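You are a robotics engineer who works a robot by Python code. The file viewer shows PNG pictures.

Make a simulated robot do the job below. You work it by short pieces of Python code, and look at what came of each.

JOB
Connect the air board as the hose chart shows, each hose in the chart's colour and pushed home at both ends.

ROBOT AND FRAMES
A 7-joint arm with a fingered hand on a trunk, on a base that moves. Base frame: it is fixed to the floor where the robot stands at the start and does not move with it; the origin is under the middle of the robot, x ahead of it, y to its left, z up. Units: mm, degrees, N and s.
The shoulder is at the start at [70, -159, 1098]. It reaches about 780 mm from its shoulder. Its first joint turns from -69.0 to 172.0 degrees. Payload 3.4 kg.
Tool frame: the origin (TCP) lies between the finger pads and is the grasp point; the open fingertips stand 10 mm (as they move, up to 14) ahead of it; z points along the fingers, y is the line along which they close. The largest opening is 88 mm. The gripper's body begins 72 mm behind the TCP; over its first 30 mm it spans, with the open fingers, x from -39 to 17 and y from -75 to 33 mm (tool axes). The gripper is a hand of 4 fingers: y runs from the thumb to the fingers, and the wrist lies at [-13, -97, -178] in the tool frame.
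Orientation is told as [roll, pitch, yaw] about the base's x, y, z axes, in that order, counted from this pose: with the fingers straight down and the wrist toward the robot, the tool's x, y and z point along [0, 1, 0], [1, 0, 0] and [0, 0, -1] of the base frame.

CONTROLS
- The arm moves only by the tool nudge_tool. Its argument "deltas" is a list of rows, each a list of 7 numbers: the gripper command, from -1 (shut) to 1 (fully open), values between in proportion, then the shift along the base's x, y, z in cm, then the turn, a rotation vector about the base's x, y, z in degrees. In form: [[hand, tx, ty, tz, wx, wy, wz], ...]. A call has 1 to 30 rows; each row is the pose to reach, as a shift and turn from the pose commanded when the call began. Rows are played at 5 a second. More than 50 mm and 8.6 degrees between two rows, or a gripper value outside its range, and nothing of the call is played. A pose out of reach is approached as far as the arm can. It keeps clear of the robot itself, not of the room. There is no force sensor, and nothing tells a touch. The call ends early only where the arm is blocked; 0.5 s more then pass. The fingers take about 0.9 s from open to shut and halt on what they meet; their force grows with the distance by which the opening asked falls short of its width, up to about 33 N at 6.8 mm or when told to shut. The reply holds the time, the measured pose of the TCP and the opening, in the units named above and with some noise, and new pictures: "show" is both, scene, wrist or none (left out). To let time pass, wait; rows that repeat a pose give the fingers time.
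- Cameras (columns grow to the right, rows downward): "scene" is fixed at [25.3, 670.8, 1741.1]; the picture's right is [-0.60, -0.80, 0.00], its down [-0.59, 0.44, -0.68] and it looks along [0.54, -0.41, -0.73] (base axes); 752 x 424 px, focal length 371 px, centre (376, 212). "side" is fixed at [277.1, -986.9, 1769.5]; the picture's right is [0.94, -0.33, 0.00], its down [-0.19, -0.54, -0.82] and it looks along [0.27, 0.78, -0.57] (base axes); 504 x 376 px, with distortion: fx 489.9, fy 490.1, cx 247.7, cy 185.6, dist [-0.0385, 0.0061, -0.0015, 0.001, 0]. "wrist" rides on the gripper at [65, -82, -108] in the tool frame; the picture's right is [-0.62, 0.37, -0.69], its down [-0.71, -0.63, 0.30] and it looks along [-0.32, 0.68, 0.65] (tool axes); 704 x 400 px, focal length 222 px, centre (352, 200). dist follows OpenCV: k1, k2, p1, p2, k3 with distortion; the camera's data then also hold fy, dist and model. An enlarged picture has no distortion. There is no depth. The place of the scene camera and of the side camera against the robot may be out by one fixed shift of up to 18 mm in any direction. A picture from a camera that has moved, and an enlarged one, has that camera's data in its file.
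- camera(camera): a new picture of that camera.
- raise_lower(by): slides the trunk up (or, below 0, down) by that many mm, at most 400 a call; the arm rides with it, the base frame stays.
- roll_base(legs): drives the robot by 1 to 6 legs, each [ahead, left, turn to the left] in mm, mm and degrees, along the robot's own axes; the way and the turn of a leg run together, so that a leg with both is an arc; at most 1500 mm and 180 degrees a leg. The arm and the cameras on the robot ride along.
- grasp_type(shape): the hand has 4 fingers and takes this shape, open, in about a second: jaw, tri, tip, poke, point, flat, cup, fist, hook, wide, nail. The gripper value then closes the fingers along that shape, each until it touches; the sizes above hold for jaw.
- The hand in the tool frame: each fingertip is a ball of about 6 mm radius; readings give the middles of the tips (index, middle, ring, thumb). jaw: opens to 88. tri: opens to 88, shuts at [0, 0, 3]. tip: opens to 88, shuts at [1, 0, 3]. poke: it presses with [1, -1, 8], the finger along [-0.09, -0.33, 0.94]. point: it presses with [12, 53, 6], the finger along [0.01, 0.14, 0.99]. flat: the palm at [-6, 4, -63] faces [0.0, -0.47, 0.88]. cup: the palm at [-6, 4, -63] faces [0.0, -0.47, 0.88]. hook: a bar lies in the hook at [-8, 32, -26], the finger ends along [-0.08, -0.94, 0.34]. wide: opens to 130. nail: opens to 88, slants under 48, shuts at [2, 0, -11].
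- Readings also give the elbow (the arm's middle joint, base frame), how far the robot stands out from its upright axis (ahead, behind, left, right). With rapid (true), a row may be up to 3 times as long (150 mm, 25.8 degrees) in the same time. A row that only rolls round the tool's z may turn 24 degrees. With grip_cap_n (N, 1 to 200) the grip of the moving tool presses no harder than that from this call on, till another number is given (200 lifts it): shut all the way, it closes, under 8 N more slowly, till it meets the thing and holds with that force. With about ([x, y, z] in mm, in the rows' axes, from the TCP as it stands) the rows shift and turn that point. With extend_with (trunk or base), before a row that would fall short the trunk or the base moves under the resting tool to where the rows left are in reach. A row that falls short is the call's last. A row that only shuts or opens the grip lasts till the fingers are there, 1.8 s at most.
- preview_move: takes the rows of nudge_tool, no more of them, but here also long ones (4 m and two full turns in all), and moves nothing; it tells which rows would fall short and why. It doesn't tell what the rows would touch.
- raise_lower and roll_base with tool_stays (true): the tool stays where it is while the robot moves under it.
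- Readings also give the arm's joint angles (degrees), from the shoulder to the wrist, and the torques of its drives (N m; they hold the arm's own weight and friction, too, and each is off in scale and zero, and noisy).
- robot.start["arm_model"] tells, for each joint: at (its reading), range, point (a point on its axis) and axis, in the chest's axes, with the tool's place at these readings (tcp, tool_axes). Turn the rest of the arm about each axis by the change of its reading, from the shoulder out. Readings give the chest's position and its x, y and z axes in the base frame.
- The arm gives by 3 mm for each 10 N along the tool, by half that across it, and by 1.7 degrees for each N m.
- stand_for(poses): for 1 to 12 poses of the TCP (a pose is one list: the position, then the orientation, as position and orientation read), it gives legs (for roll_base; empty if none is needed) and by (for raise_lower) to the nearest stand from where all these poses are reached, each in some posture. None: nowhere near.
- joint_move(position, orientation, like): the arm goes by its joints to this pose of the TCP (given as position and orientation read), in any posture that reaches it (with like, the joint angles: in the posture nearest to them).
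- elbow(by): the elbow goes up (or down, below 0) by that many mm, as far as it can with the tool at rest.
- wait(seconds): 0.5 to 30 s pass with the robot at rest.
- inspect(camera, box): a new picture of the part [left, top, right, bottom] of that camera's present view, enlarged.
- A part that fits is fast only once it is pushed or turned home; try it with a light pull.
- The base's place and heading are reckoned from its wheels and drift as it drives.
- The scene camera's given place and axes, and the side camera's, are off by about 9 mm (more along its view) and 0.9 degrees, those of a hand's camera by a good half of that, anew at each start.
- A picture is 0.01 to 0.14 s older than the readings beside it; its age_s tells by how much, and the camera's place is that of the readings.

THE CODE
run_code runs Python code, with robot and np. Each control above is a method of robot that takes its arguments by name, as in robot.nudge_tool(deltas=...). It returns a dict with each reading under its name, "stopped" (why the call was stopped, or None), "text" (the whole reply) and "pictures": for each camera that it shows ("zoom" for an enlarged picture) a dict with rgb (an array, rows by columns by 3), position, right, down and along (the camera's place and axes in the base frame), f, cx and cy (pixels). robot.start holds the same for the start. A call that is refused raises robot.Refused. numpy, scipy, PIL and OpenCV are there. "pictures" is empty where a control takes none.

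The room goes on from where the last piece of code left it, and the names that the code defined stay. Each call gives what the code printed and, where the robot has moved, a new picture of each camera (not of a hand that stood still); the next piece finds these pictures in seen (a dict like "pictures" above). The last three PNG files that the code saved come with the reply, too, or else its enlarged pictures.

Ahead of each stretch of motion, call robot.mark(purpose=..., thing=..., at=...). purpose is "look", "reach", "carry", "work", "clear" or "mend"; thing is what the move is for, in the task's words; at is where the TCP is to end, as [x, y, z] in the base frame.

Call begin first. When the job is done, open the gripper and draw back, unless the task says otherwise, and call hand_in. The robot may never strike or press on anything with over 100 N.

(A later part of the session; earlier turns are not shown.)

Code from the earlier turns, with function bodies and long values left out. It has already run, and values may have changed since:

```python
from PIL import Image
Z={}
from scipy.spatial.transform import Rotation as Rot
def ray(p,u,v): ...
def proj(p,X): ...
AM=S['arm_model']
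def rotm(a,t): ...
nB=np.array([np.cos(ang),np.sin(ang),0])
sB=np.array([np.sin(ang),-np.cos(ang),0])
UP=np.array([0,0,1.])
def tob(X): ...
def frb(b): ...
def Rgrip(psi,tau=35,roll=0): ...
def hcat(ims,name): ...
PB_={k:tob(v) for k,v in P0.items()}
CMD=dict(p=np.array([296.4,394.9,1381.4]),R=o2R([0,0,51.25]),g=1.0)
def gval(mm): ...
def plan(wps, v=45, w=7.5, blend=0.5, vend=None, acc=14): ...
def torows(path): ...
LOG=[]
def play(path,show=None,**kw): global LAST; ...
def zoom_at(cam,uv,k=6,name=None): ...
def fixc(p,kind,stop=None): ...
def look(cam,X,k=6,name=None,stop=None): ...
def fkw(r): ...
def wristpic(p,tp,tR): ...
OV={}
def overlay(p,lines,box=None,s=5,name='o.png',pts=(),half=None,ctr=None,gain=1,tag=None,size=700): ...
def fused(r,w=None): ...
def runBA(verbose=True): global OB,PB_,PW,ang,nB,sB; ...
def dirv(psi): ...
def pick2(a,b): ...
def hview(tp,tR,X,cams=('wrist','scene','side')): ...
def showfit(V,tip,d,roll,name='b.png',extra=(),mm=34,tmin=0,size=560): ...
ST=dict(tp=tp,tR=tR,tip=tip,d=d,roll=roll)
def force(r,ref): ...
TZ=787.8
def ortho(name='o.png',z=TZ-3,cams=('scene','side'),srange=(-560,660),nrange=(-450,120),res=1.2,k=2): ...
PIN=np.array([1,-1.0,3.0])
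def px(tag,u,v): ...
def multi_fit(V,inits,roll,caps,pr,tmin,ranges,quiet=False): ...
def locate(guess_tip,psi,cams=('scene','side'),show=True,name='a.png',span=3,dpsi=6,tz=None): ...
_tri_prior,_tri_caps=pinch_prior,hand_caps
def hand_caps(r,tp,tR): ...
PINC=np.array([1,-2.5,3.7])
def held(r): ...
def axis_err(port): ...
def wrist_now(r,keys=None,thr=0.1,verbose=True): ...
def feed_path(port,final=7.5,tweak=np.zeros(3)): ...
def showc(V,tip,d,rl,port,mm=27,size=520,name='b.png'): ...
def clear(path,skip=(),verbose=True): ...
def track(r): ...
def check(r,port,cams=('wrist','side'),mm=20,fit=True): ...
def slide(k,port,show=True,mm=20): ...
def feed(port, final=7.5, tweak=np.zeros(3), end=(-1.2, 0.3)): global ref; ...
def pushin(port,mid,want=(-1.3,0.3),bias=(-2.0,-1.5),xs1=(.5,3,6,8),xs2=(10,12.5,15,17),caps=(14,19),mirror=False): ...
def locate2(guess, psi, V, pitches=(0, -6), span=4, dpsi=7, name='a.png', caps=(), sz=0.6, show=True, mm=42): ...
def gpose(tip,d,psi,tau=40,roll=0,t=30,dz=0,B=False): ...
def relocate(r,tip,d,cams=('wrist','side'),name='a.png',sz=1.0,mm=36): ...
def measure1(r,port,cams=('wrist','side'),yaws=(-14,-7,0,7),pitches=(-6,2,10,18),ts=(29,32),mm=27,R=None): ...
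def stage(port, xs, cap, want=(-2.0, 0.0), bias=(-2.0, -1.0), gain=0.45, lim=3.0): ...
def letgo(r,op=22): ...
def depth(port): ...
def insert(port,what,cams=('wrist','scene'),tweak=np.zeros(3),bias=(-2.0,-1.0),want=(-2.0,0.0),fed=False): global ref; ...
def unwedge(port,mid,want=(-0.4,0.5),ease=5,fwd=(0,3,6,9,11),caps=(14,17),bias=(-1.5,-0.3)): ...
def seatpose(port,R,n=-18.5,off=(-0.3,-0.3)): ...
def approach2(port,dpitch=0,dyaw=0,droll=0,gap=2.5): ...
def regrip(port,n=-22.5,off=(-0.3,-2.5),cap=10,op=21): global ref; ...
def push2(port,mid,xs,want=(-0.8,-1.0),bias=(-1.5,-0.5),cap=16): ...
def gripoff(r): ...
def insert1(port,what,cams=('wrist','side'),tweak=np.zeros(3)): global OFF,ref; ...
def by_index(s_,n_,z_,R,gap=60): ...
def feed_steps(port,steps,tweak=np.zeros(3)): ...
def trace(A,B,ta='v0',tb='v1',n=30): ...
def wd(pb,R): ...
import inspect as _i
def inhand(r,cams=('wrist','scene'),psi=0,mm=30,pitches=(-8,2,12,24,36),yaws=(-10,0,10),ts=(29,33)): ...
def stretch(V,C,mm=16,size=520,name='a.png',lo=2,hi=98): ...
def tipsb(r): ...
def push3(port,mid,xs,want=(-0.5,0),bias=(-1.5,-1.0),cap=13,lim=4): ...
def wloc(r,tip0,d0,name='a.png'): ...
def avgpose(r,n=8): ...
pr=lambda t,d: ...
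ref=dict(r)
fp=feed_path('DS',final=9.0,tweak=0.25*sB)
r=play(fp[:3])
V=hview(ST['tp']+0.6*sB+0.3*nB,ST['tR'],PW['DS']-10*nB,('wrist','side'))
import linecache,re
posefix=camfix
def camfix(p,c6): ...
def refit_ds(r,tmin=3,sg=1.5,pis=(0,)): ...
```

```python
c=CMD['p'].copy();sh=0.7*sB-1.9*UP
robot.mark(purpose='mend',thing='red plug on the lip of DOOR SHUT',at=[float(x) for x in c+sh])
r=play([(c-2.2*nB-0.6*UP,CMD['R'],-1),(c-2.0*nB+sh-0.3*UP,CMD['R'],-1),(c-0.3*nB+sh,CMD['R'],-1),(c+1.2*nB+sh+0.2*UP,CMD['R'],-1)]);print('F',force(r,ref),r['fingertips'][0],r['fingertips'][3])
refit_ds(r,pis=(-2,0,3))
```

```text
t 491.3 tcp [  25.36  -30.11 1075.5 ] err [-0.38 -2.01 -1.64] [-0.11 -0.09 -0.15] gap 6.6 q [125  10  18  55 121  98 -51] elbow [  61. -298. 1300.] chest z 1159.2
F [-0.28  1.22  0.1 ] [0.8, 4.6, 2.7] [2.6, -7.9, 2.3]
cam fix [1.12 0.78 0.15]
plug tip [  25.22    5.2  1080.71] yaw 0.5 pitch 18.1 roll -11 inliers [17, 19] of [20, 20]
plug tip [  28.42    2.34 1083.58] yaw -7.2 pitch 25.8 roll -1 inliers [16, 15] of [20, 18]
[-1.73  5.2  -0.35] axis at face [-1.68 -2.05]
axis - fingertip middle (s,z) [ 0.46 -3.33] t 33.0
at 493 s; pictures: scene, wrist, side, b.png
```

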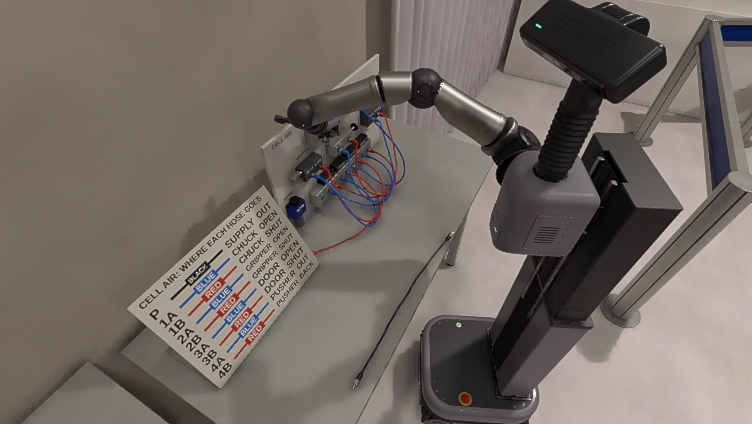

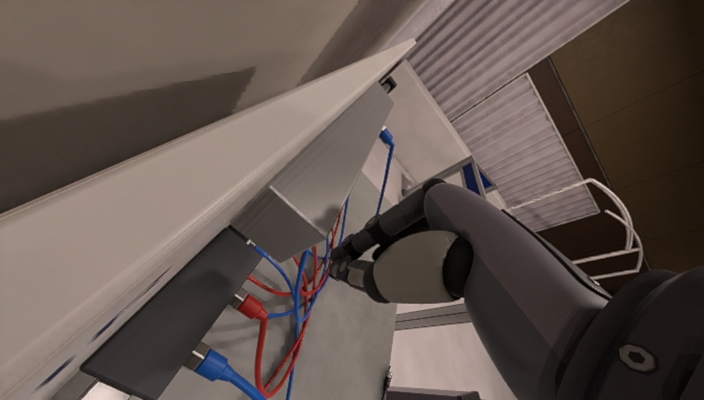

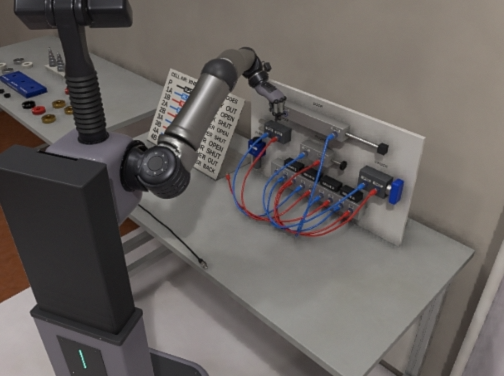

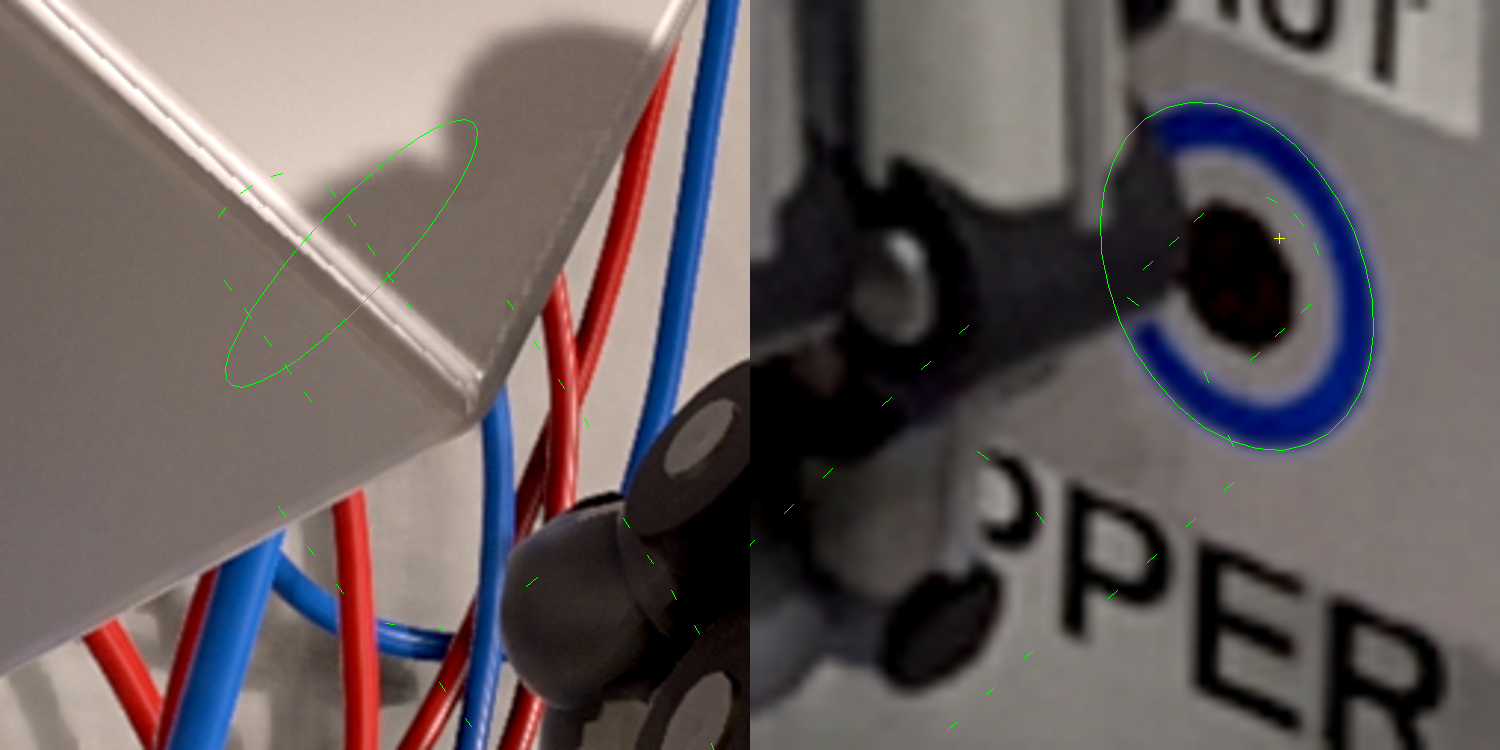

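```python
ortho(srange=(-400,360),nrange=(-330,120),res=0.8)
C=frb([-170,-90,800]);V=[look(c,C,3) for c in ('scene','side')]
ims=[overlay(p,[],name=None,ctr=C,half=130*p['f']/((C-p['position'])@p['along']),gain=1.3,size=700,tag='v%d'%i) for i,p in enumerate(V)];hcat(ims,'a.png')
```

```text
at 496 s; pictures: o.png, a.png
```

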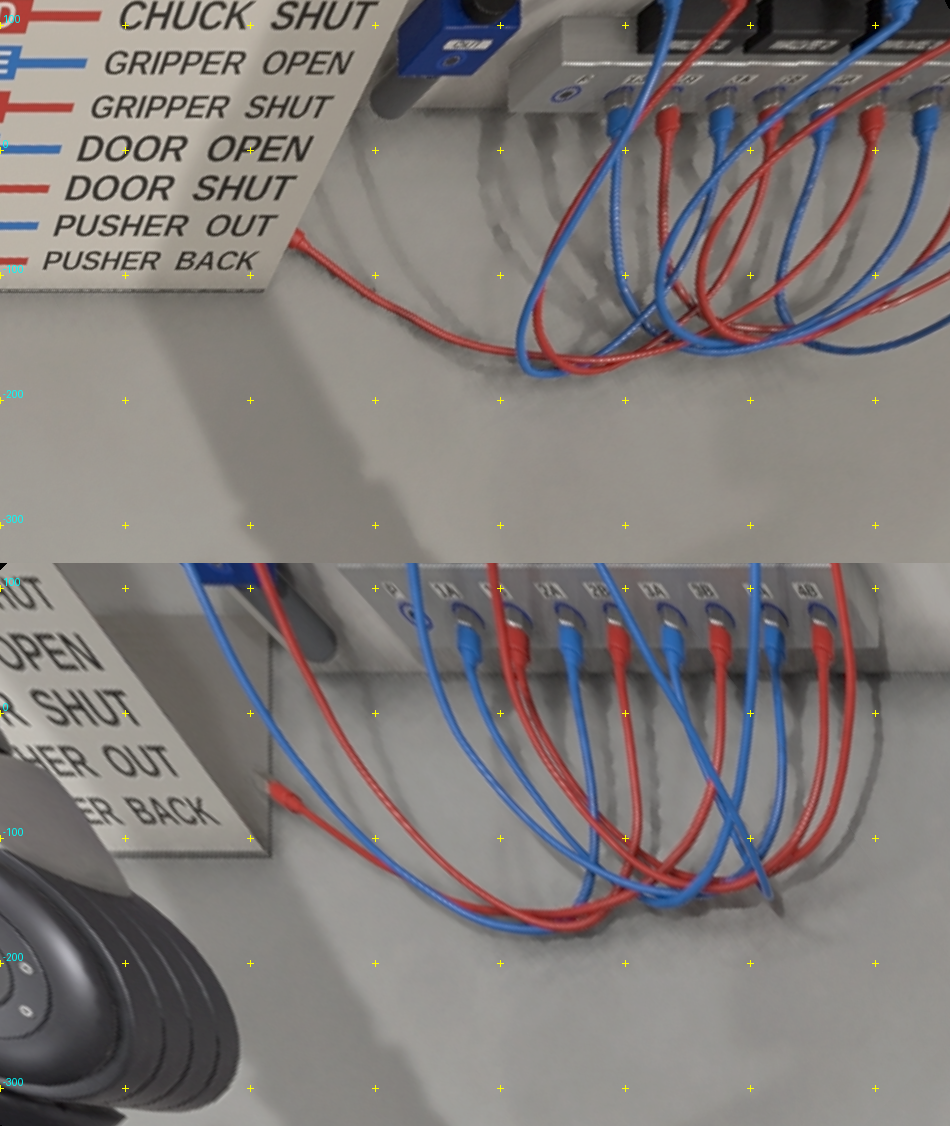

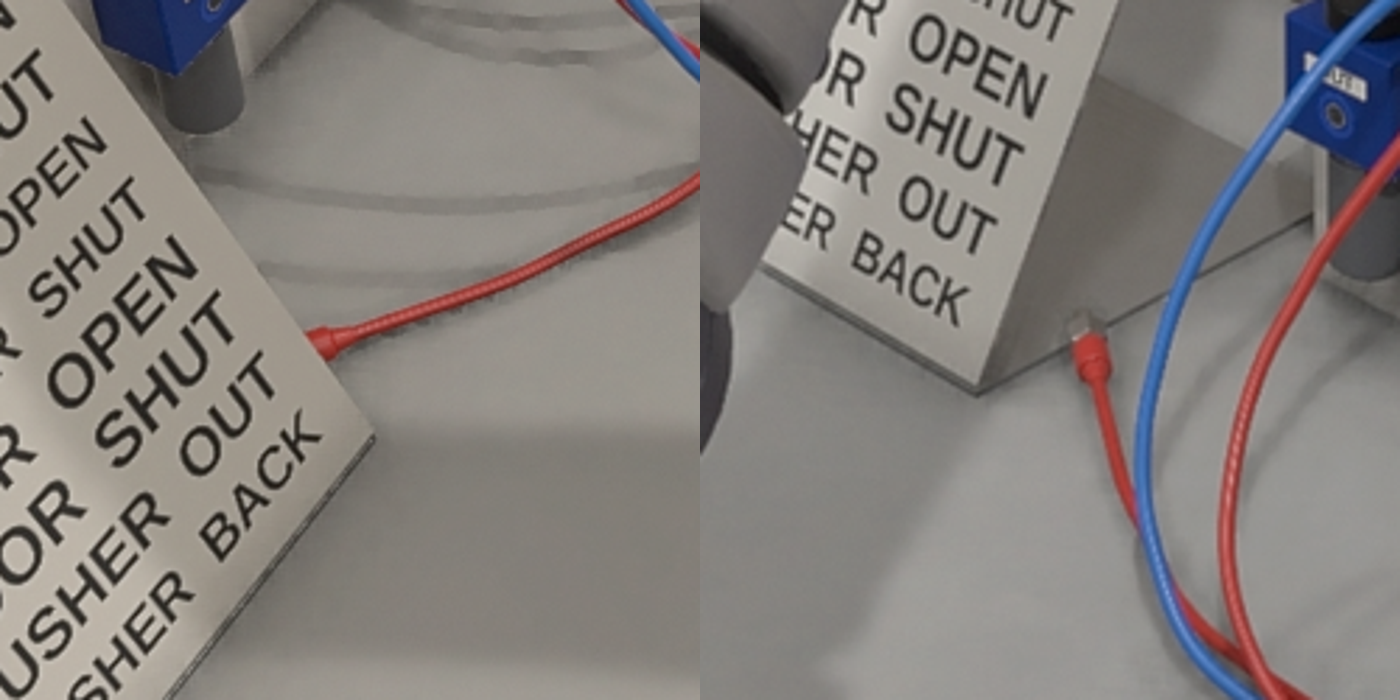

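```python
C=frb([70,-160,805]);V=[look(c,C,5) for c in ('scene','side')]
ims=[overlay(p,[],name=None,ctr=C,half=100*p['f']/((C-p['position'])@p['along']),gain=1.3,size=800,tag='v%d'%i) for i,p in enumerate(V)];hcat(ims,'b.png')
tp,tR=wrist_now(r,verbose=False);w=fixc(wristpic(Z['c_f'],tp,tR),'wrist');w.update(f=222.4,cx=352,cy=200)
p=fixc(wristpic(zoom_at('wrist',proj(w,C),3),tp,tR),'wrist');Image.fromarray(np.clip(p['rgb']*1.4,0,255).astype(np.uint8)).resize((1408,800),Image.BICUBIC).save('a.png')
```

```text
at 496 s; pictures: b.png, a.png
```

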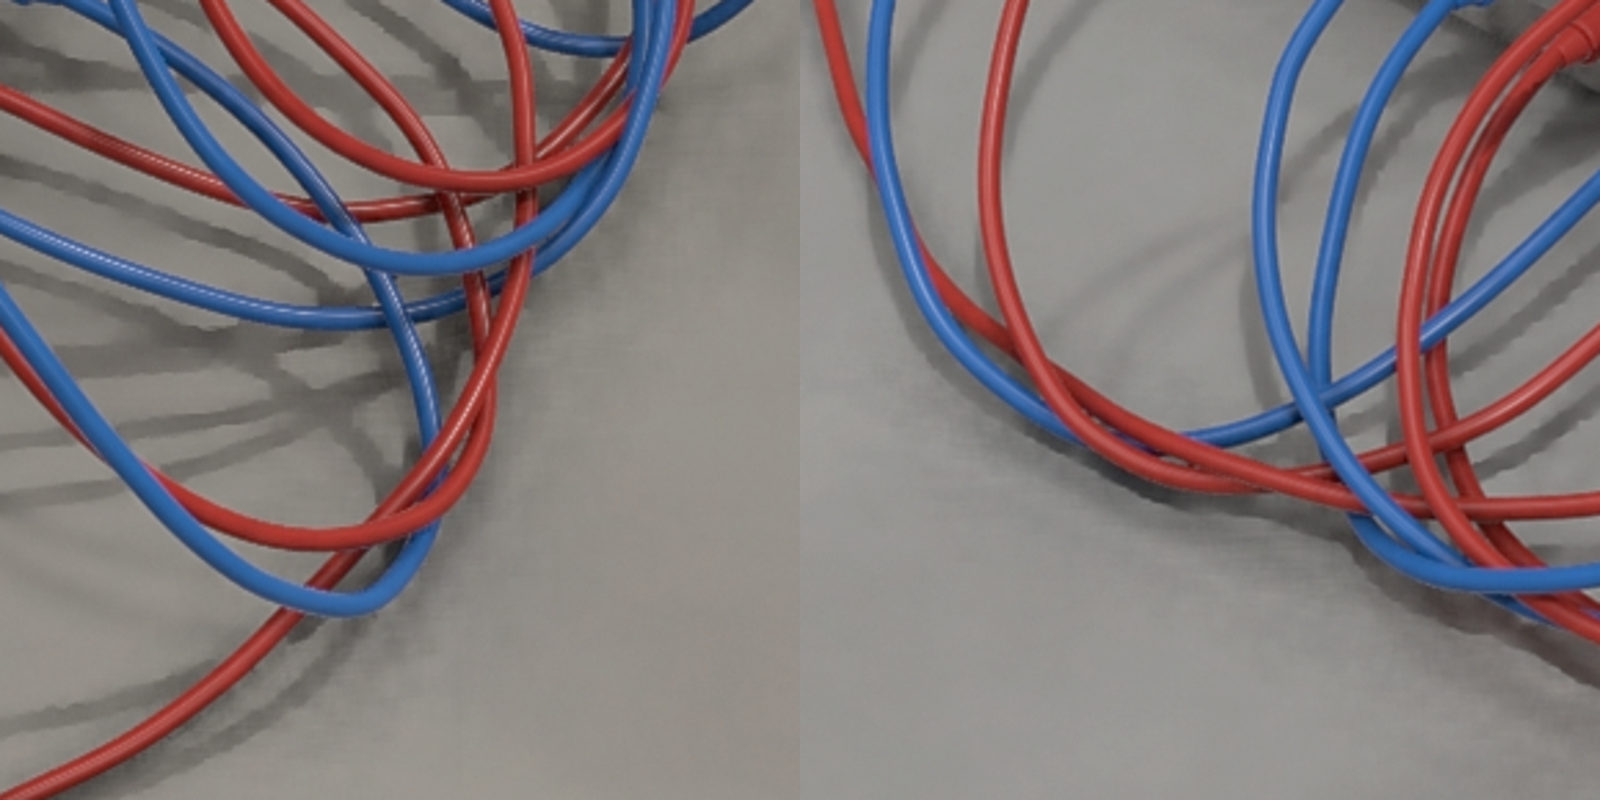

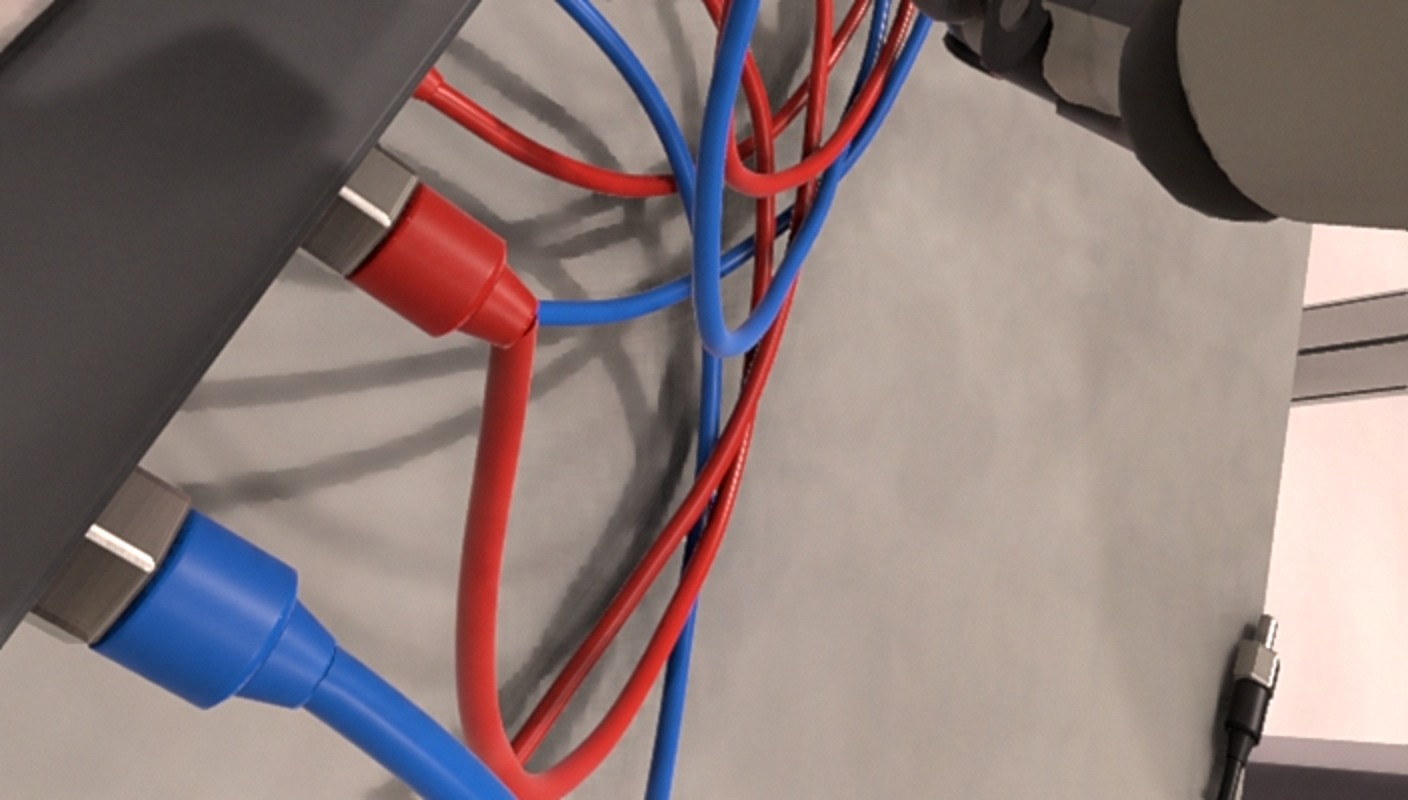

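```python
C=frb([-172,-64,789]);V=[look(c,C,6) for c in ('scene','side')]
ims=[]
for i,p in enumerate(V):
    q=dict(p);q['rgb']=np.clip((p['rgb'].astype(float)-40)*2.0,0,255);ims.append(overlay(q,[],name=None,ctr=C,half=45*p['f']/((C-p['position'])@p['along']),gain=1.2,size=700,tag='v%d'%i))
hcat(ims,'b.png')
```

```text
at 496 s; pictures: b.png
```

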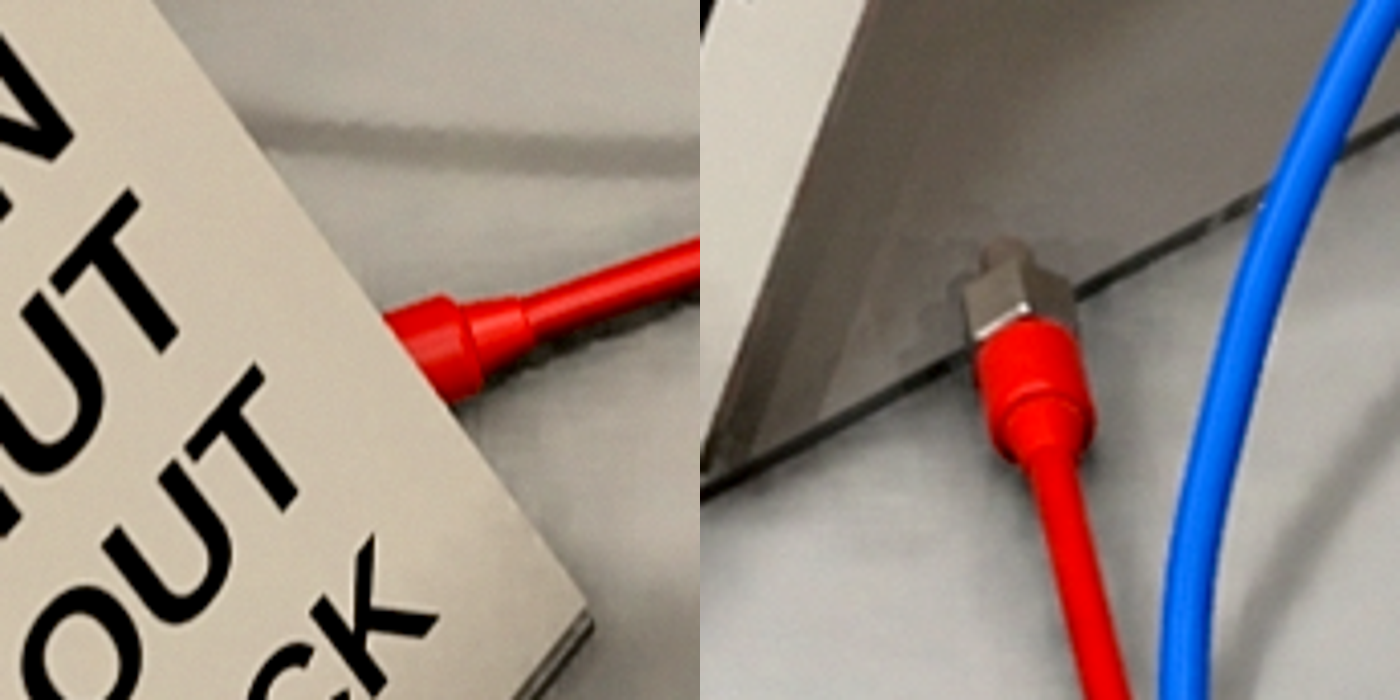

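```python
T,e=pick2(('v0',530,316),('v1',1048-700,455));print('tail',tob(T),e)
Cn,e=pick2(('v0',592,622),('v1',1,497));print('corner (rough)',tob(Cn),e)
pr=lambda t,d:np.r_[(t-48*d-T)/1.0,(d[2]-0.05)/0.06]
ini=[]
for a in (48,54,60,66):
    for pt in (0,4):
        d=dirv(a)*np.cos(np.radians(pt))+UP*np.sin(np.radians(pt));ini.append((T+48*d,d))
o=multi_fit(V[1:],ini,15,(),pr,0,(2.0,1.2,.7),quiet=True)
tipR,dR,rl=multi_fit(V[1:],[(o[0]+x*o[1],o[1]) for x in(-1,0,1)],None,(),pr,0,(1.2,.7,.5));showfit(V,tipR,dR,rl,'a.png',size=500,mm=42)
psiR=np.degrees(np.arctan2(-(dR@sB),dR@nB))
for uv in ((860,0),(705,440)): 
    o_,u_=ray(OV['v1'][2],*px('v1',uv[0]-700,uv[1]))
    for s_ in (-188,-185): k=(s_-tob(o_)[0])/(u_@sB);print(s_,tob(o_+k*u_))
o_,u_=ray(OV['v1'][2],*px('v1',1080-700,298));k=(781.5-o_[2])/u_[2];print('foot edge',tob(o_+k*u_))
for psi in (psiR,psiR+8):
  for tau,roll in ((35,0),(40,0),(40,3)):
    g,Rg=gpose(tipR,dR,psi,tau,roll,35,-0.5);print(round(psi),tau,roll,np.round(tob(g)),'thumb tip',np.round(tob(g+Rg@np.array([0,-16,3]))),end=' ');clear([(g,Rg,0)])
```

```text
tail [-155.9   -80.13  788.49] [0.22771714528764028, 0.22771714528786854]
corner (rough) [-187.78 -110.8   781.57] [0.4444880051245586, 0.44448800512479864]
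plug tip [-193.95  -51.31  787.72] yaw 53.0 pitch 0.0 roll -4 inliers [48] of [54]
plug tip [-194.13  -51.91  788.44] yaw 54.0 pitch 1.4 roll 1 inliers [48] of [57]
-188 [-188.    -73.08  840.39]
-185 [-185.    -75.74  842.89]
-188 [-188.   -110.52  772.54]
-185 [-185.   -113.07  775.23]
foot edge [-164.76  -47.95  781.5 ]
53 35 0 [-163.  -73.  789.] thumb tip [-174.  -85.  787.] clear [('table', (np.float64(10.0), 'kn5', 0)), ('chart', (np.float64(23.6), 'th', 0)), ('sup', (np.float64(61.2), 'ix2', 0)), ('board', (np.float64(88.7), 'ix', 0))]
53 40 0 [-163.  -73.  789.] thumb tip [-174.  -85.  787.] clear [('table', (np.float64(6.2), 'kn5', 0)), ('chart', (np.float64(25.6), 'th', 0)), ('sup', (np.float64(64.9), 'ix2', 0)), ('board', (np.float64(90.3), 'ix', 0))]
53 40 3 [-163.  -73.  789.] thumb tip [-174.  -85.  787.] clear [('table', (np.float64(5.8), 'kn5', 0)), ('chart', (np.float64(26.0), 'th', 0)), ('sup', (np.float64(62.8), 'ix2', 0)), ('board', (np.float64(89.1), 'ix', 0))]
61 35 0 [-163.  -73.  789.] thumb tip [-173.  -86.  787.] clear [('table', (np.float64(10.0), 'kn5', 0)), ('chart', (np.float64(27.3), 'th', 0)), ('sup', (np.float64(55.3), 'ix2', 0)), ('board', (np.float64(85.0), 'ix', 0))]
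61 40 0 [-163.  -73.  789.] thumb tip [-173.  -86.  787.] clear [('table', (np.float64(6.2), 'kn5', 0)), ('chart', (np.float64(29.5), 'th', 0)), ('sup', (np.float64(58.5), 'ix2', 0)), ('board', (np.float64(86.3), 'ix', 0))]
61 40 3 [-163.  -73.  789.] thumb tip [-173.  -86.  787.] clear [('table', (np.float64(5.8), 'kn5', 0)), ('chart', (np.float64(29.8), 'th', 0)), ('sup', (np.float64(56.3), 'ix2', 0)), ('board', (np.float64(85.0), 'ix', 0))]
at 496 s; pictures: a.png
```

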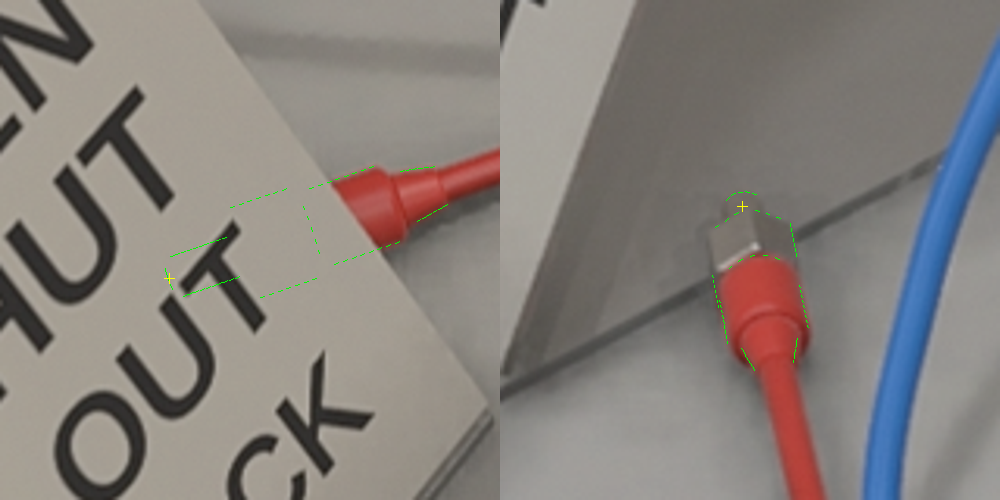

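```python
g,Rg=gpose(tipR,dR,57,38,-1,34.5,-1.2)
robot.mark(purpose='mend',thing='red plug fallen beside the chart',at=[float(x) for x in g])
op=gval(20);d0=dirv(57)
wp=[(CMD['p']-45*nB+6*UP,Rgrip(0,12,-7),gval(10),25),(frb([-65,-160,1020]),Rgrip(25,30,-5),op,45),(g+85*UP-36*d0,Rg,op,45),(g+24*UP-9*d0,Rg,op,28)]
path=plan(wp);m=clear(path);print([round(wd(tob(p),R)) for p,R,_ in path]);rr=robot.preview_move(deltas=torows(path+[(g,Rg,op)]));print(len(path),rr['text'])
if m>10 and 'every row is in reach' in rr['text']:
    r=play(path);t2,d2=relocate(r,tipR,dR,cams=('wrist',),sz=0.4);print(tob(t2)-tob(tipR))
```

```text
clear [('door', (np.float64(24.4), 'ix', 0)), ('table', (np.float64(31.2), 'kn5', 14)), ('board', (np.float64(32.2), 'cam', 0)), ('chart', (np.float64(42.5), 'th', 14))]
[523, 495, 462, 429, 398, 374, 358, 350, 352, 363, 380, 400, 421, 438, 445]
15 every row is in reach
fingertips at the last pose, as now bent (base frame): [[702.0, 424.0, 788.0], [696.0, 390.0, 817.0], [692.0, 375.0, 814.0], [702.0, 417.0, 784.0]]
t 499.9 tcp [-157.38  -78.12  812.4 ] err [-1.26 -0.52  0.13] [ 0.   -0.   -0.14] gap 19.7 q [106  -4  12  90  41  44  28] elbow [  -9. -294. 1211.] chest z 1159.5
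ports [('P', 0.51)] corr [0.13 0.06 0.26] res 0.1
plug tip [-194.34  -51.45  787.68] yaw 52.4 pitch -1.4 roll 2 inliers [49] of [52]
plug tip [-194.3   -51.31  787.52] yaw 52.2 pitch -1.5 roll 62 inliers [48] of [51]
[-0.39 -0.14 -0.04]
at 500 s; pictures: scene, wrist, side, a.png
```

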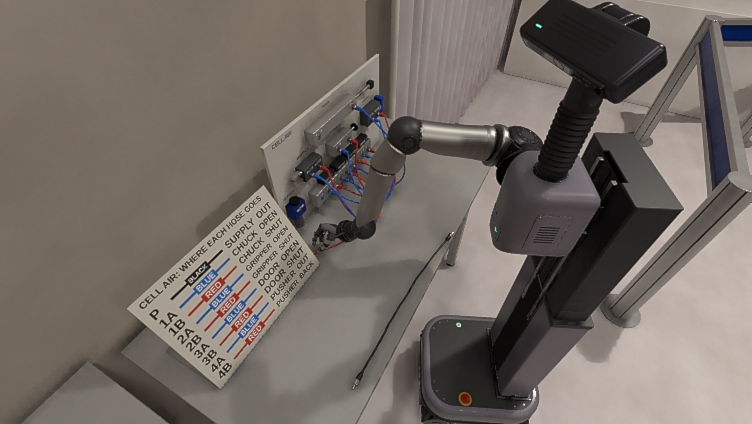

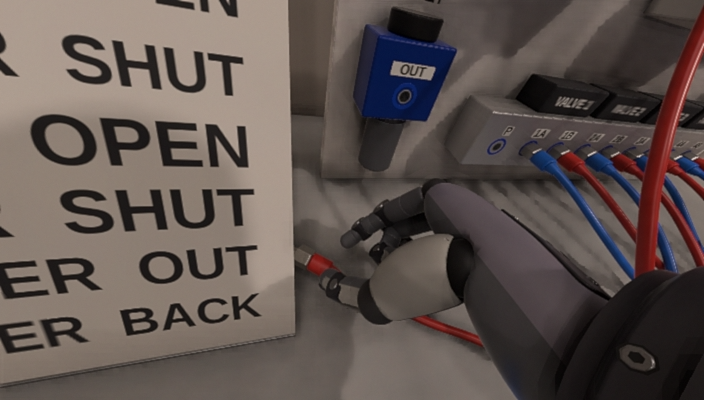

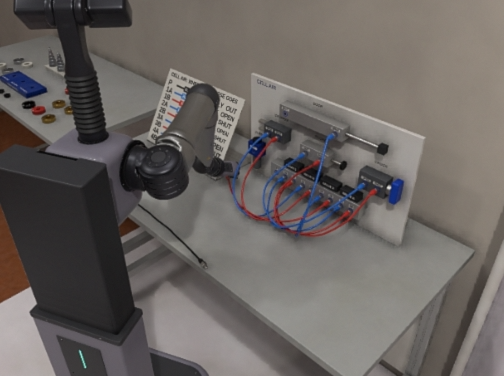

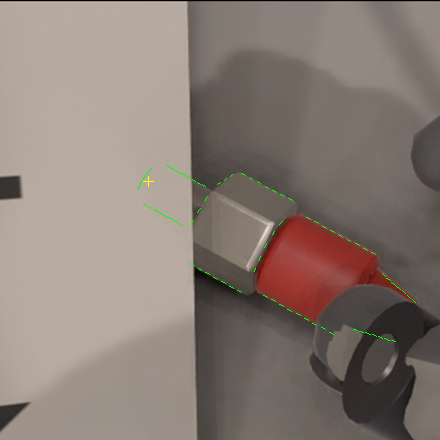

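```python
r=play(plan([(g+10*UP-4*d0,Rg,op,14),(g-0.5*UP,Rg,op,9)]));r=play([(CMD['p'],CMD['R'],-1.0)]*3,grip_cap_n=8);print(r['fingertips'][0],r['fingertips'][3],held(r));tipsb(r)
if held(r):
    zt=tob(g)[2];Re=Rgrip(88,38,-1);pe=frb([-182,-213,zt+0.6])
    robot.mark(purpose='mend',thing='red plug to the open table',at=[float(x) for x in pe])
    wp=[(frb([-144,-88,zt+8]),Rg,-1,12),(frb([-133,-150,zt+13]),Rgrip(72,38,-1),-1,22),(frb([-172,-205,zt+11]),Rgrip(87,38,-1),-1,22),(pe,Re,-1,9)]
    path=plan(wp,w=6);clear(path)
    for p,R,_ in path: print(np.round(tob(p+R@PIN+34.5*(R@np.array([np.cos(np.radians(38)),0,np.sin(np.radians(38))])))),end=' ')
    r=play(path);print(r['fingertips'][0],r['fingertips'][3],held(r))
```

```text
t 501.1 tcp [-163.58  -73.96  791.3 ] err [ 0.08 -1.26  3.53] [ 0.1  -0.01 -0.14] gap 20.1 q [101  -5  12  84  42  43  27] elbow [ -16. -293. 1186.] chest z 1160.1
t 503.0 tcp [-164.47  -74.19  790.2 ] err [-0.81 -1.49  2.43] [ 0.1  -0.01 -0.14] gap 10.1 q [101  -5  12  84  42  43  27] elbow [ -16. -293. 1186.] chest z 1160.0
[1.7, 9.6, 2.4] [1.0, -11.6, 2.0] True
index [-161.58  -64.6   789.53] thumb [-172.5   -82.79  789.04]
clear [('table', (np.float64(7.8), 'kn5', 11)), ('chart', (np.float64(29.6), 'th', 0)), ('sup', (np.float64(62.9), 'ix2', 0)), ('board', (np.float64(90.0), 'ix', 0))]
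[-193.  -55.  787.] [-185.  -61.  790.] [-178.  -72.  794.] [-174.  -90.  796.] [-172. -113.  798.] [-174. -136.  799.] [-181. -158.  799.] [-193. -178.  798.] [-205. -197.  797.] [-213. -207.  793.] [-217. -211.  789.] [-219. -213.  787.] t 505.8 tcp [-183.5  -215.79  791.4 ] err [-1.5  -2.79  2.53] [-0.17  0.14 -0.24] gap 9.9 q [106  -4  14 110   5  56  36] elbow [ -11. -297. 1209.] chest z 1159.8
[0.5, 9.5, 3.3] [-0.1, -11.5, 2.6] True
at 506 s; pictures: scene, wrist, side
```

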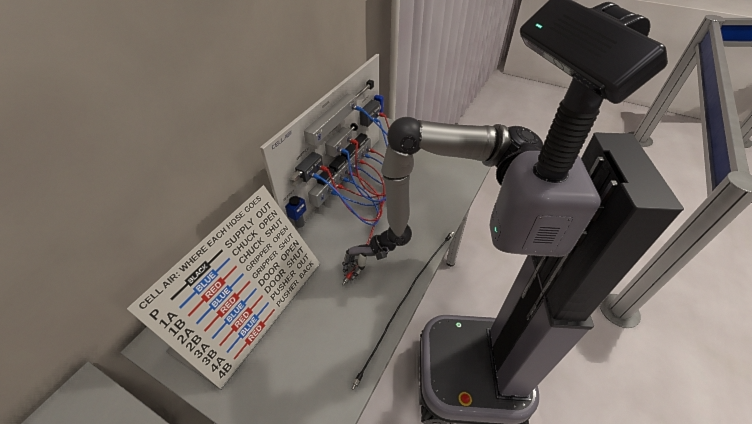

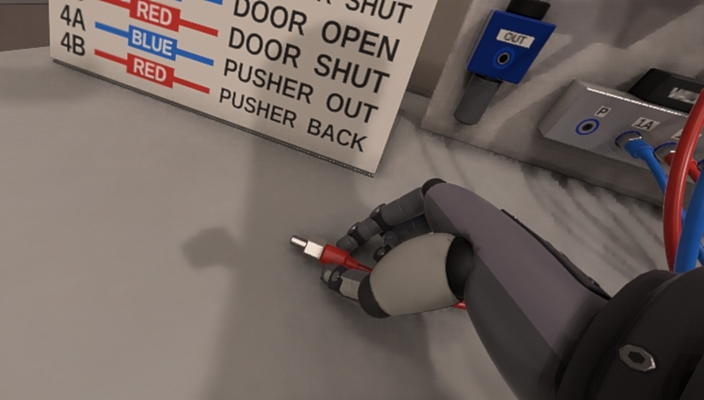

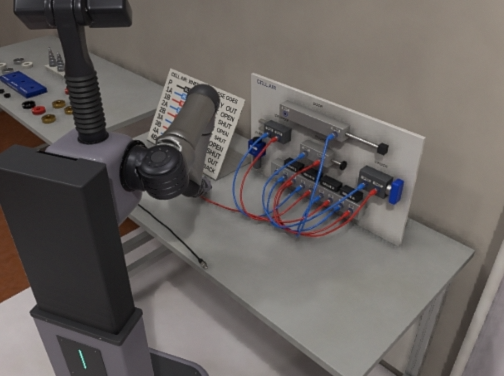

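```python
c=CMD['p'].copy();Ru=Rgrip(88,3,0)
r=play([(c+0.8*UP,CMD['R'],gval(22))]+plan([(c+18*UP,Rgrip(88,32,-1),gval(26),16),(c+42*UP,Ru,gval(45),20)],w=7.5))
r=robot.grasp_type(shape='tri');LAST=r;CMD['g']=1.0;print(r['text'])
tipR,dR=locate(frb([-219,-214,TZ]),88,span=4); psiR=np.degrees(np.arctan2(-(dR@sB),dR@nB)); print(psiR)
```

```text
t 510.3 tcp [-182.36 -213.01  830.4 ] err [-0.36 -0.01 -0.47] [-0.13  0.05 -0.04] gap 43.9 q [118  -7  26 104  68  45 -32] elbow [ -25. -322. 1266.] chest z 1158.3
clock: 511.2
position: [570.4, 376.4, 830.3]
orientation: [2.9, 0.1, 24.1]
finger_gap: 79.4
shape: tri
fingertips: [[7.5, 48.8, 2.6], [-7.3, 44.4, 4.7], [-21.2, -6.8, -46.3], [-0.1, -50.0, 0.8]]
joint angles: [117.9, -7.2, 26.5, 104.0, 68.0, 44.9, -32.2]
joint torques: [10.89, 1.45, 1.99, -1.96, -0.21, 0.31, 0.0]
elbow: [541.4, 187.0, 1266.2]
trunk travel left (down, up): [-783.0, 57.0]
robot x, y, heading: [251.0, 4.2, 51.3]
stands out: [548.0, 255.0, 261.0, 251.0]
chest position: [252.1, 1.2, 1158.3]
chest axes: [[0.6266, 0.7793, -0.0008], [-0.7793, 0.6266, 0.0004], [0.0008, 0.0003, 1.0]]
plug tip [-220.56 -217.44  786.6 ] yaw 94.2 pitch -0.6 roll 2 inliers [42, 59] of [53, 67]
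plug tip [-220.71 -217.5   786.6 ] yaw 94.3 pitch -0.5 roll 4 inliers [42, 55] of [56, 66]
94.15182568803372
at 511 s; pictures: scene, wrist, side, a.png
```

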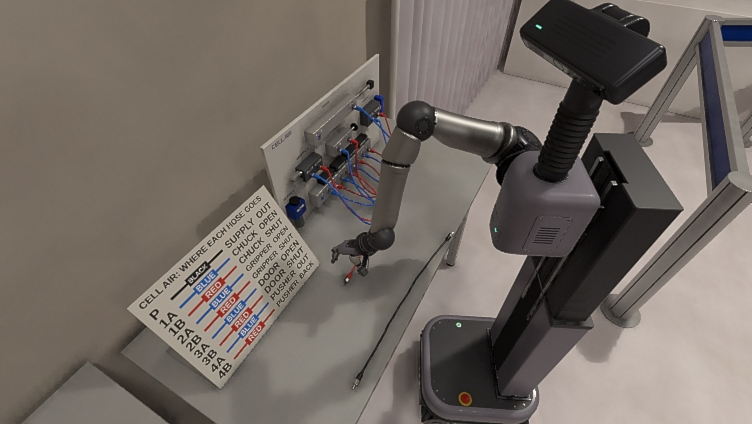

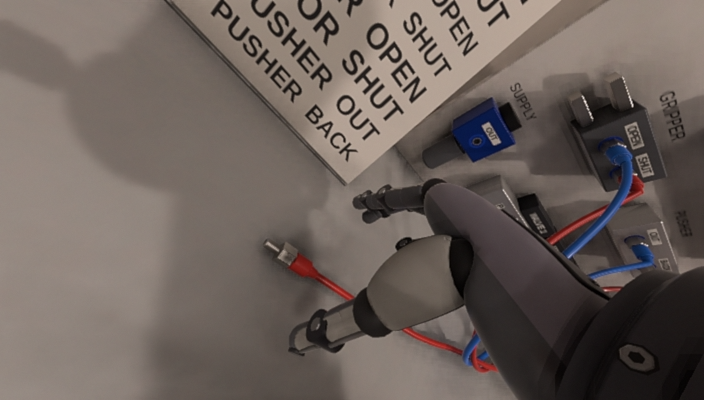

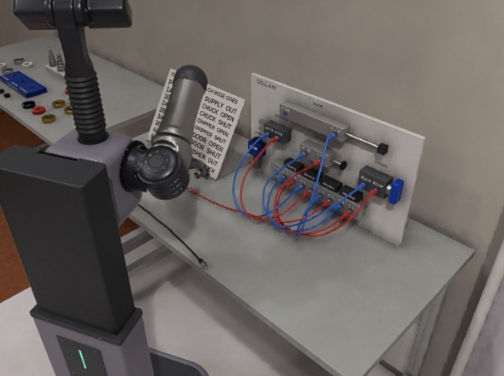

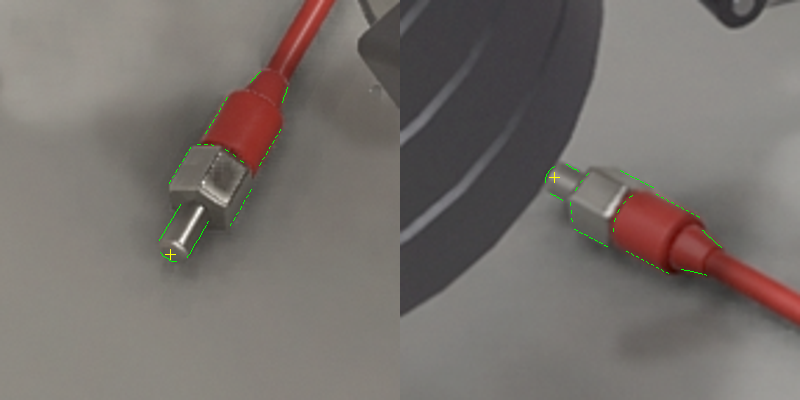

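```python
for c_,r_ in LOG:
    if r_['shape']=='tri':
        R_=c_['R'];print(r_['clock'],np.round(tob(c_['p']),1),'g %.2f'%c_['g'],'tau %.0f'%np.degrees(np.arccos(-R_[2,2])),r_['fingertips'])
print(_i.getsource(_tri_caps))
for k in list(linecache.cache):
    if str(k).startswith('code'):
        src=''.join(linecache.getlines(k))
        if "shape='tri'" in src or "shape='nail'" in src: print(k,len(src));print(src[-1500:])
```

```text
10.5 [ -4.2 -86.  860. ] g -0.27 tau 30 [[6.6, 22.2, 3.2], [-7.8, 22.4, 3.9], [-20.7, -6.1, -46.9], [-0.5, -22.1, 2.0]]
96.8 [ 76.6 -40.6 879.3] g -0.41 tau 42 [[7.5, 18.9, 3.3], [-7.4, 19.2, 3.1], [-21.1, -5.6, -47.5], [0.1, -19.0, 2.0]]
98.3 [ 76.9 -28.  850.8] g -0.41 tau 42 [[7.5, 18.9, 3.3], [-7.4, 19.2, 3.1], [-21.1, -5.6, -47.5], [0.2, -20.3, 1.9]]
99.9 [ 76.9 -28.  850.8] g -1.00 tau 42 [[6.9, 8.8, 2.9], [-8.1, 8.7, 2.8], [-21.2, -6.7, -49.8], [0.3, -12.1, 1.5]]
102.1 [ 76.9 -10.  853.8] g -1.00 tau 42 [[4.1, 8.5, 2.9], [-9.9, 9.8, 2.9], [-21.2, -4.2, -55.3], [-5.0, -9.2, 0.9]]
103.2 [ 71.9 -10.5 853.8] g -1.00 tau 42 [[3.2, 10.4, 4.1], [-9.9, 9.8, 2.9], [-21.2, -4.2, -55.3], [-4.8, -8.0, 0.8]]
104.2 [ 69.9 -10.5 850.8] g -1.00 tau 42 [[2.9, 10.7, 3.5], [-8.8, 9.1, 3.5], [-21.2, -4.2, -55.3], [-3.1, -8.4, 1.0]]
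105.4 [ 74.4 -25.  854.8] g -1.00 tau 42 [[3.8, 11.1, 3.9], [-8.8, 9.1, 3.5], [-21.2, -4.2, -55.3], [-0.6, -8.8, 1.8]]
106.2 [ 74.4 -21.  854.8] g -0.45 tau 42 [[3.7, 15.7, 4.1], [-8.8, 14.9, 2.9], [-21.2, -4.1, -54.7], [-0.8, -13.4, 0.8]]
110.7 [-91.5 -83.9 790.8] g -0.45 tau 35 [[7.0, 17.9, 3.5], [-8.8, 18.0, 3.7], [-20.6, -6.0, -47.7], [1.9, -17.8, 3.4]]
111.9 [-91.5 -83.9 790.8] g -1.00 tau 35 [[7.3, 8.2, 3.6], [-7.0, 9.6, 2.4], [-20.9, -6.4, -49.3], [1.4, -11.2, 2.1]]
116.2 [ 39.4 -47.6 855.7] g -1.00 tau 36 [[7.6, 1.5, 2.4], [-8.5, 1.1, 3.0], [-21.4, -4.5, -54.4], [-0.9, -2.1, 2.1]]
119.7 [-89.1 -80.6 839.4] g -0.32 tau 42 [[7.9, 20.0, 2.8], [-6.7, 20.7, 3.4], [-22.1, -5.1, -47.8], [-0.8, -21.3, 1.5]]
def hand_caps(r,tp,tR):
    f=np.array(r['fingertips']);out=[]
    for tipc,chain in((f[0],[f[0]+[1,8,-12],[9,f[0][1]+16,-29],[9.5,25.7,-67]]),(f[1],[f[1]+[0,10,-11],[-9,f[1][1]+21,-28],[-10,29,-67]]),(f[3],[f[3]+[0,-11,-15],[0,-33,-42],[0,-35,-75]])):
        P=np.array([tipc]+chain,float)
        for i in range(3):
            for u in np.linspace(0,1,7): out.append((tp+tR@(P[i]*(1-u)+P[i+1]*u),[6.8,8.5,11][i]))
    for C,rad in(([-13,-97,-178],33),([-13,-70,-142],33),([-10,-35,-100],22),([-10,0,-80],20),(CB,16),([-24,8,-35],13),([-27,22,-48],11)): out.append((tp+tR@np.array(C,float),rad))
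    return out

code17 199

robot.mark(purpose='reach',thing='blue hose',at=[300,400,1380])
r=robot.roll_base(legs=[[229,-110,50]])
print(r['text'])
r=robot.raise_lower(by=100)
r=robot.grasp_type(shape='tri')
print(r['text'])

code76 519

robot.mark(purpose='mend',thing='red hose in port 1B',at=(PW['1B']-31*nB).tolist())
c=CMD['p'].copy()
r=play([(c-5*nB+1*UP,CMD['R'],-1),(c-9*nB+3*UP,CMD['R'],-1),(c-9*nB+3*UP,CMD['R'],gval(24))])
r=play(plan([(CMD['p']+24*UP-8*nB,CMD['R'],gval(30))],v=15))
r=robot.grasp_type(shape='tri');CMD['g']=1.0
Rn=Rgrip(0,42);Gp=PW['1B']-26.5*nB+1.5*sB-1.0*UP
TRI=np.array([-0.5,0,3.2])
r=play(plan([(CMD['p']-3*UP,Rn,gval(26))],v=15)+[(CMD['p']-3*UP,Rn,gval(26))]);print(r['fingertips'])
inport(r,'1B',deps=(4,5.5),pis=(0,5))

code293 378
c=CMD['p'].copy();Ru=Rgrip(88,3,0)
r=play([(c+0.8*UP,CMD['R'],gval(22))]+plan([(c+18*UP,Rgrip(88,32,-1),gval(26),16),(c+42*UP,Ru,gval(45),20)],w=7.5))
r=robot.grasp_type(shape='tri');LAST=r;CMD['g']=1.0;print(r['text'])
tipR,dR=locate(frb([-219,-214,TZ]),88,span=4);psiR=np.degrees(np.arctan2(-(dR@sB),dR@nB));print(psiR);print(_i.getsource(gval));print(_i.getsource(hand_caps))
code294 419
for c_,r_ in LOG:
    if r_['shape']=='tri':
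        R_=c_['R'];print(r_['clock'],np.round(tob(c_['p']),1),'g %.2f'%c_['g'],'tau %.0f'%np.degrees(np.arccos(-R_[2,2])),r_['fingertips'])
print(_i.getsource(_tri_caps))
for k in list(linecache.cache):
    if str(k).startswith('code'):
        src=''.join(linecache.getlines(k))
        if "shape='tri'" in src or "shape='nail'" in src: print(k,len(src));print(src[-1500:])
at 511 s; pictures: none, as the robot has not moved
```

```python
PT=np.array([0,-0.6,2.8]);Rg=Rgrip(psiR,2.5,-2);G=tipR-33.5*dR;G[2]=786.6;g=G-Rg@PT
robot.mark(purpose='reach',thing='red hose from 3B, free plug',at=[float(x) for x in g])
path=plan([(g+16*UP,Rg,gval(26),9),(g+7*UP,Rg,gval(22),8)]);r=play(path);print(r['fingertips'])
t2,d2=relocate(r,tipR,dR,cams=('wrist','scene'),sz=0.5);print(tob(t2)-tob(tipR))
def tips_on_plug(r,tip,d,tp=None,tR=None):
    if tp is None: tp,tR=wrist_now(r,verbose=False)
    f=tp+np.array(r['fingertips'])@tR.T;lat=np.cross(d,UP);lat/=np.linalg.norm(lat);u=np.cross(lat,d)
    for nm,i in (('index',0),('middle',1),('thumb',3)): v=f[i]-tip;print(nm,'t %.1f lat %.1f up %.1f'%(-v@d,v@lat,v@u))
tips_on_plug(r,t2,d2)
```

```text
t 513.4 tcp [-188.16 -214.17  796.  ] err [-1.1   0.33 -0.42] [-0.24  0.21 -0.29] gap 22.5 q [112 -10  24 101  58  45 -28] elbow [ -37. -319. 1238.] chest z 1158.3
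[[6.5, 14.9, 3.6], [-7.5, 15.5, 2.8], [-21.1, -5.8, -47.2], [-0.4, -16.2, 2.2]]
Traceback (most recent call last):
  File "code92", line 13, in wrist_now
    w0=robot.camera(camera='wrist')['pictures']['wrist'];tp,tR=fused(r,w0);e=tp-CMD['p']
                                                               ~~~~~^^^^^^
  File "code27", line 6, in fused
    ps=[np.array(r['position']),fkw(r)[0]];Rs=[o2R(r['orientation'])]
                                ~~~^^^
  File "code25", line 6, in fkw
    p,R=fk(np.array(r['joint angles']));Rc=np.array(r['chest axes']).T;return np.array(r['chest position'])+Rc@p,Rc@R
        ~~^^^^^^^^^^^^^^^^^^^^^^^^^^^^^
  File "code9", line 10, in fk
    pts.append(R@PT[i]+t);axs.append(R@AX[i])
               ~^~~~~~
ValueError: matmul: Input operand 1 does not have enough dimensions (has 0, gufunc core with signature (n?,k),(k,m?)->(n?,m?) requires 1)
at 513 s; pictures: scene, wrist, side
```

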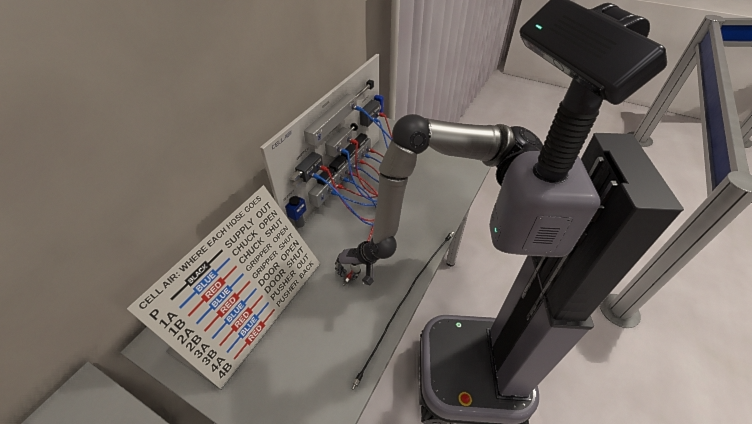

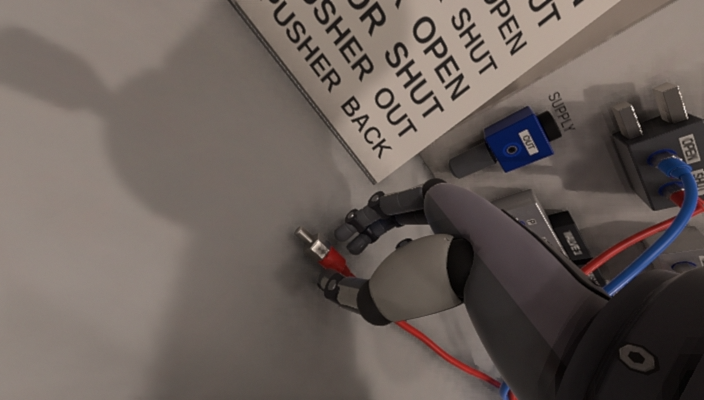

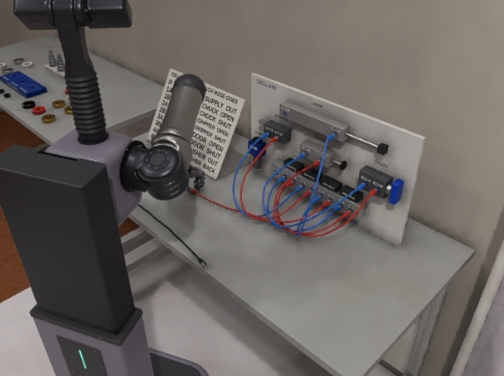

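```python
PTRI=PT.copy()
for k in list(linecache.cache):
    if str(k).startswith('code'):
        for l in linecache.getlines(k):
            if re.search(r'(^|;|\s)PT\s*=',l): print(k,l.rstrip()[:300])
```

```text
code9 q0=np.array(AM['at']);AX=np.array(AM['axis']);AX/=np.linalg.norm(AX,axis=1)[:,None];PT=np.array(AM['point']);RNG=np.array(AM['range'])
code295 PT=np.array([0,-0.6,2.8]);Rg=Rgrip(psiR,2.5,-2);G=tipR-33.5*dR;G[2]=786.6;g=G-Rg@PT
at 513 s; pictures: none, as the robot has not moved
```

```python
PT=np.array(AM['point']);print(fkw(r)[0],r['position'])
t2,d2=relocate(r,tipR,dR,cams=('wrist','scene'),sz=0.5);print(tob(t2)-tob(tipR))
def tips_on_plug(r,tip,d,tp=None,tR=None):
    if tp is None: tp,tR=wrist_now(r,verbose=False)
    f=tp+np.array(r['fingertips'])@tR.T;lat=np.cross(d,UP);lat/=np.linalg.norm(lat);u=np.cross(lat,d)
    for nm,i in (('index',0),('middle',1),('thumb',3)): v=f[i]-tip;print(nm,'t %.1f lat %.1f up %.1f'%(-v@d,v@lat,v@u))
tips_on_plug(r,t2,d2)
```

```text
[565.86 380.18 796.5 ] [566.7, 381.1, 796.0]
ports [] corr [0. 0. 0.] res -1.0
plug tip [-219.36 -216.62  783.97] yaw 93.9 pitch -1.5 roll 60 inliers [47, 48] of [63, 58]
plug tip [-219.37 -216.61  784.01] yaw 93.8 pitch -1.5 roll -0 inliers [48, 46] of [63, 57]
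[ 1.2   0.82 -2.64]
index t 24.9 lat 14.8 up 8.9
middle t 38.9 lat 15.4 up 8.8
thumb t 31.9 lat -16.3 up 8.9
at 513 s; pictures: a.png
```

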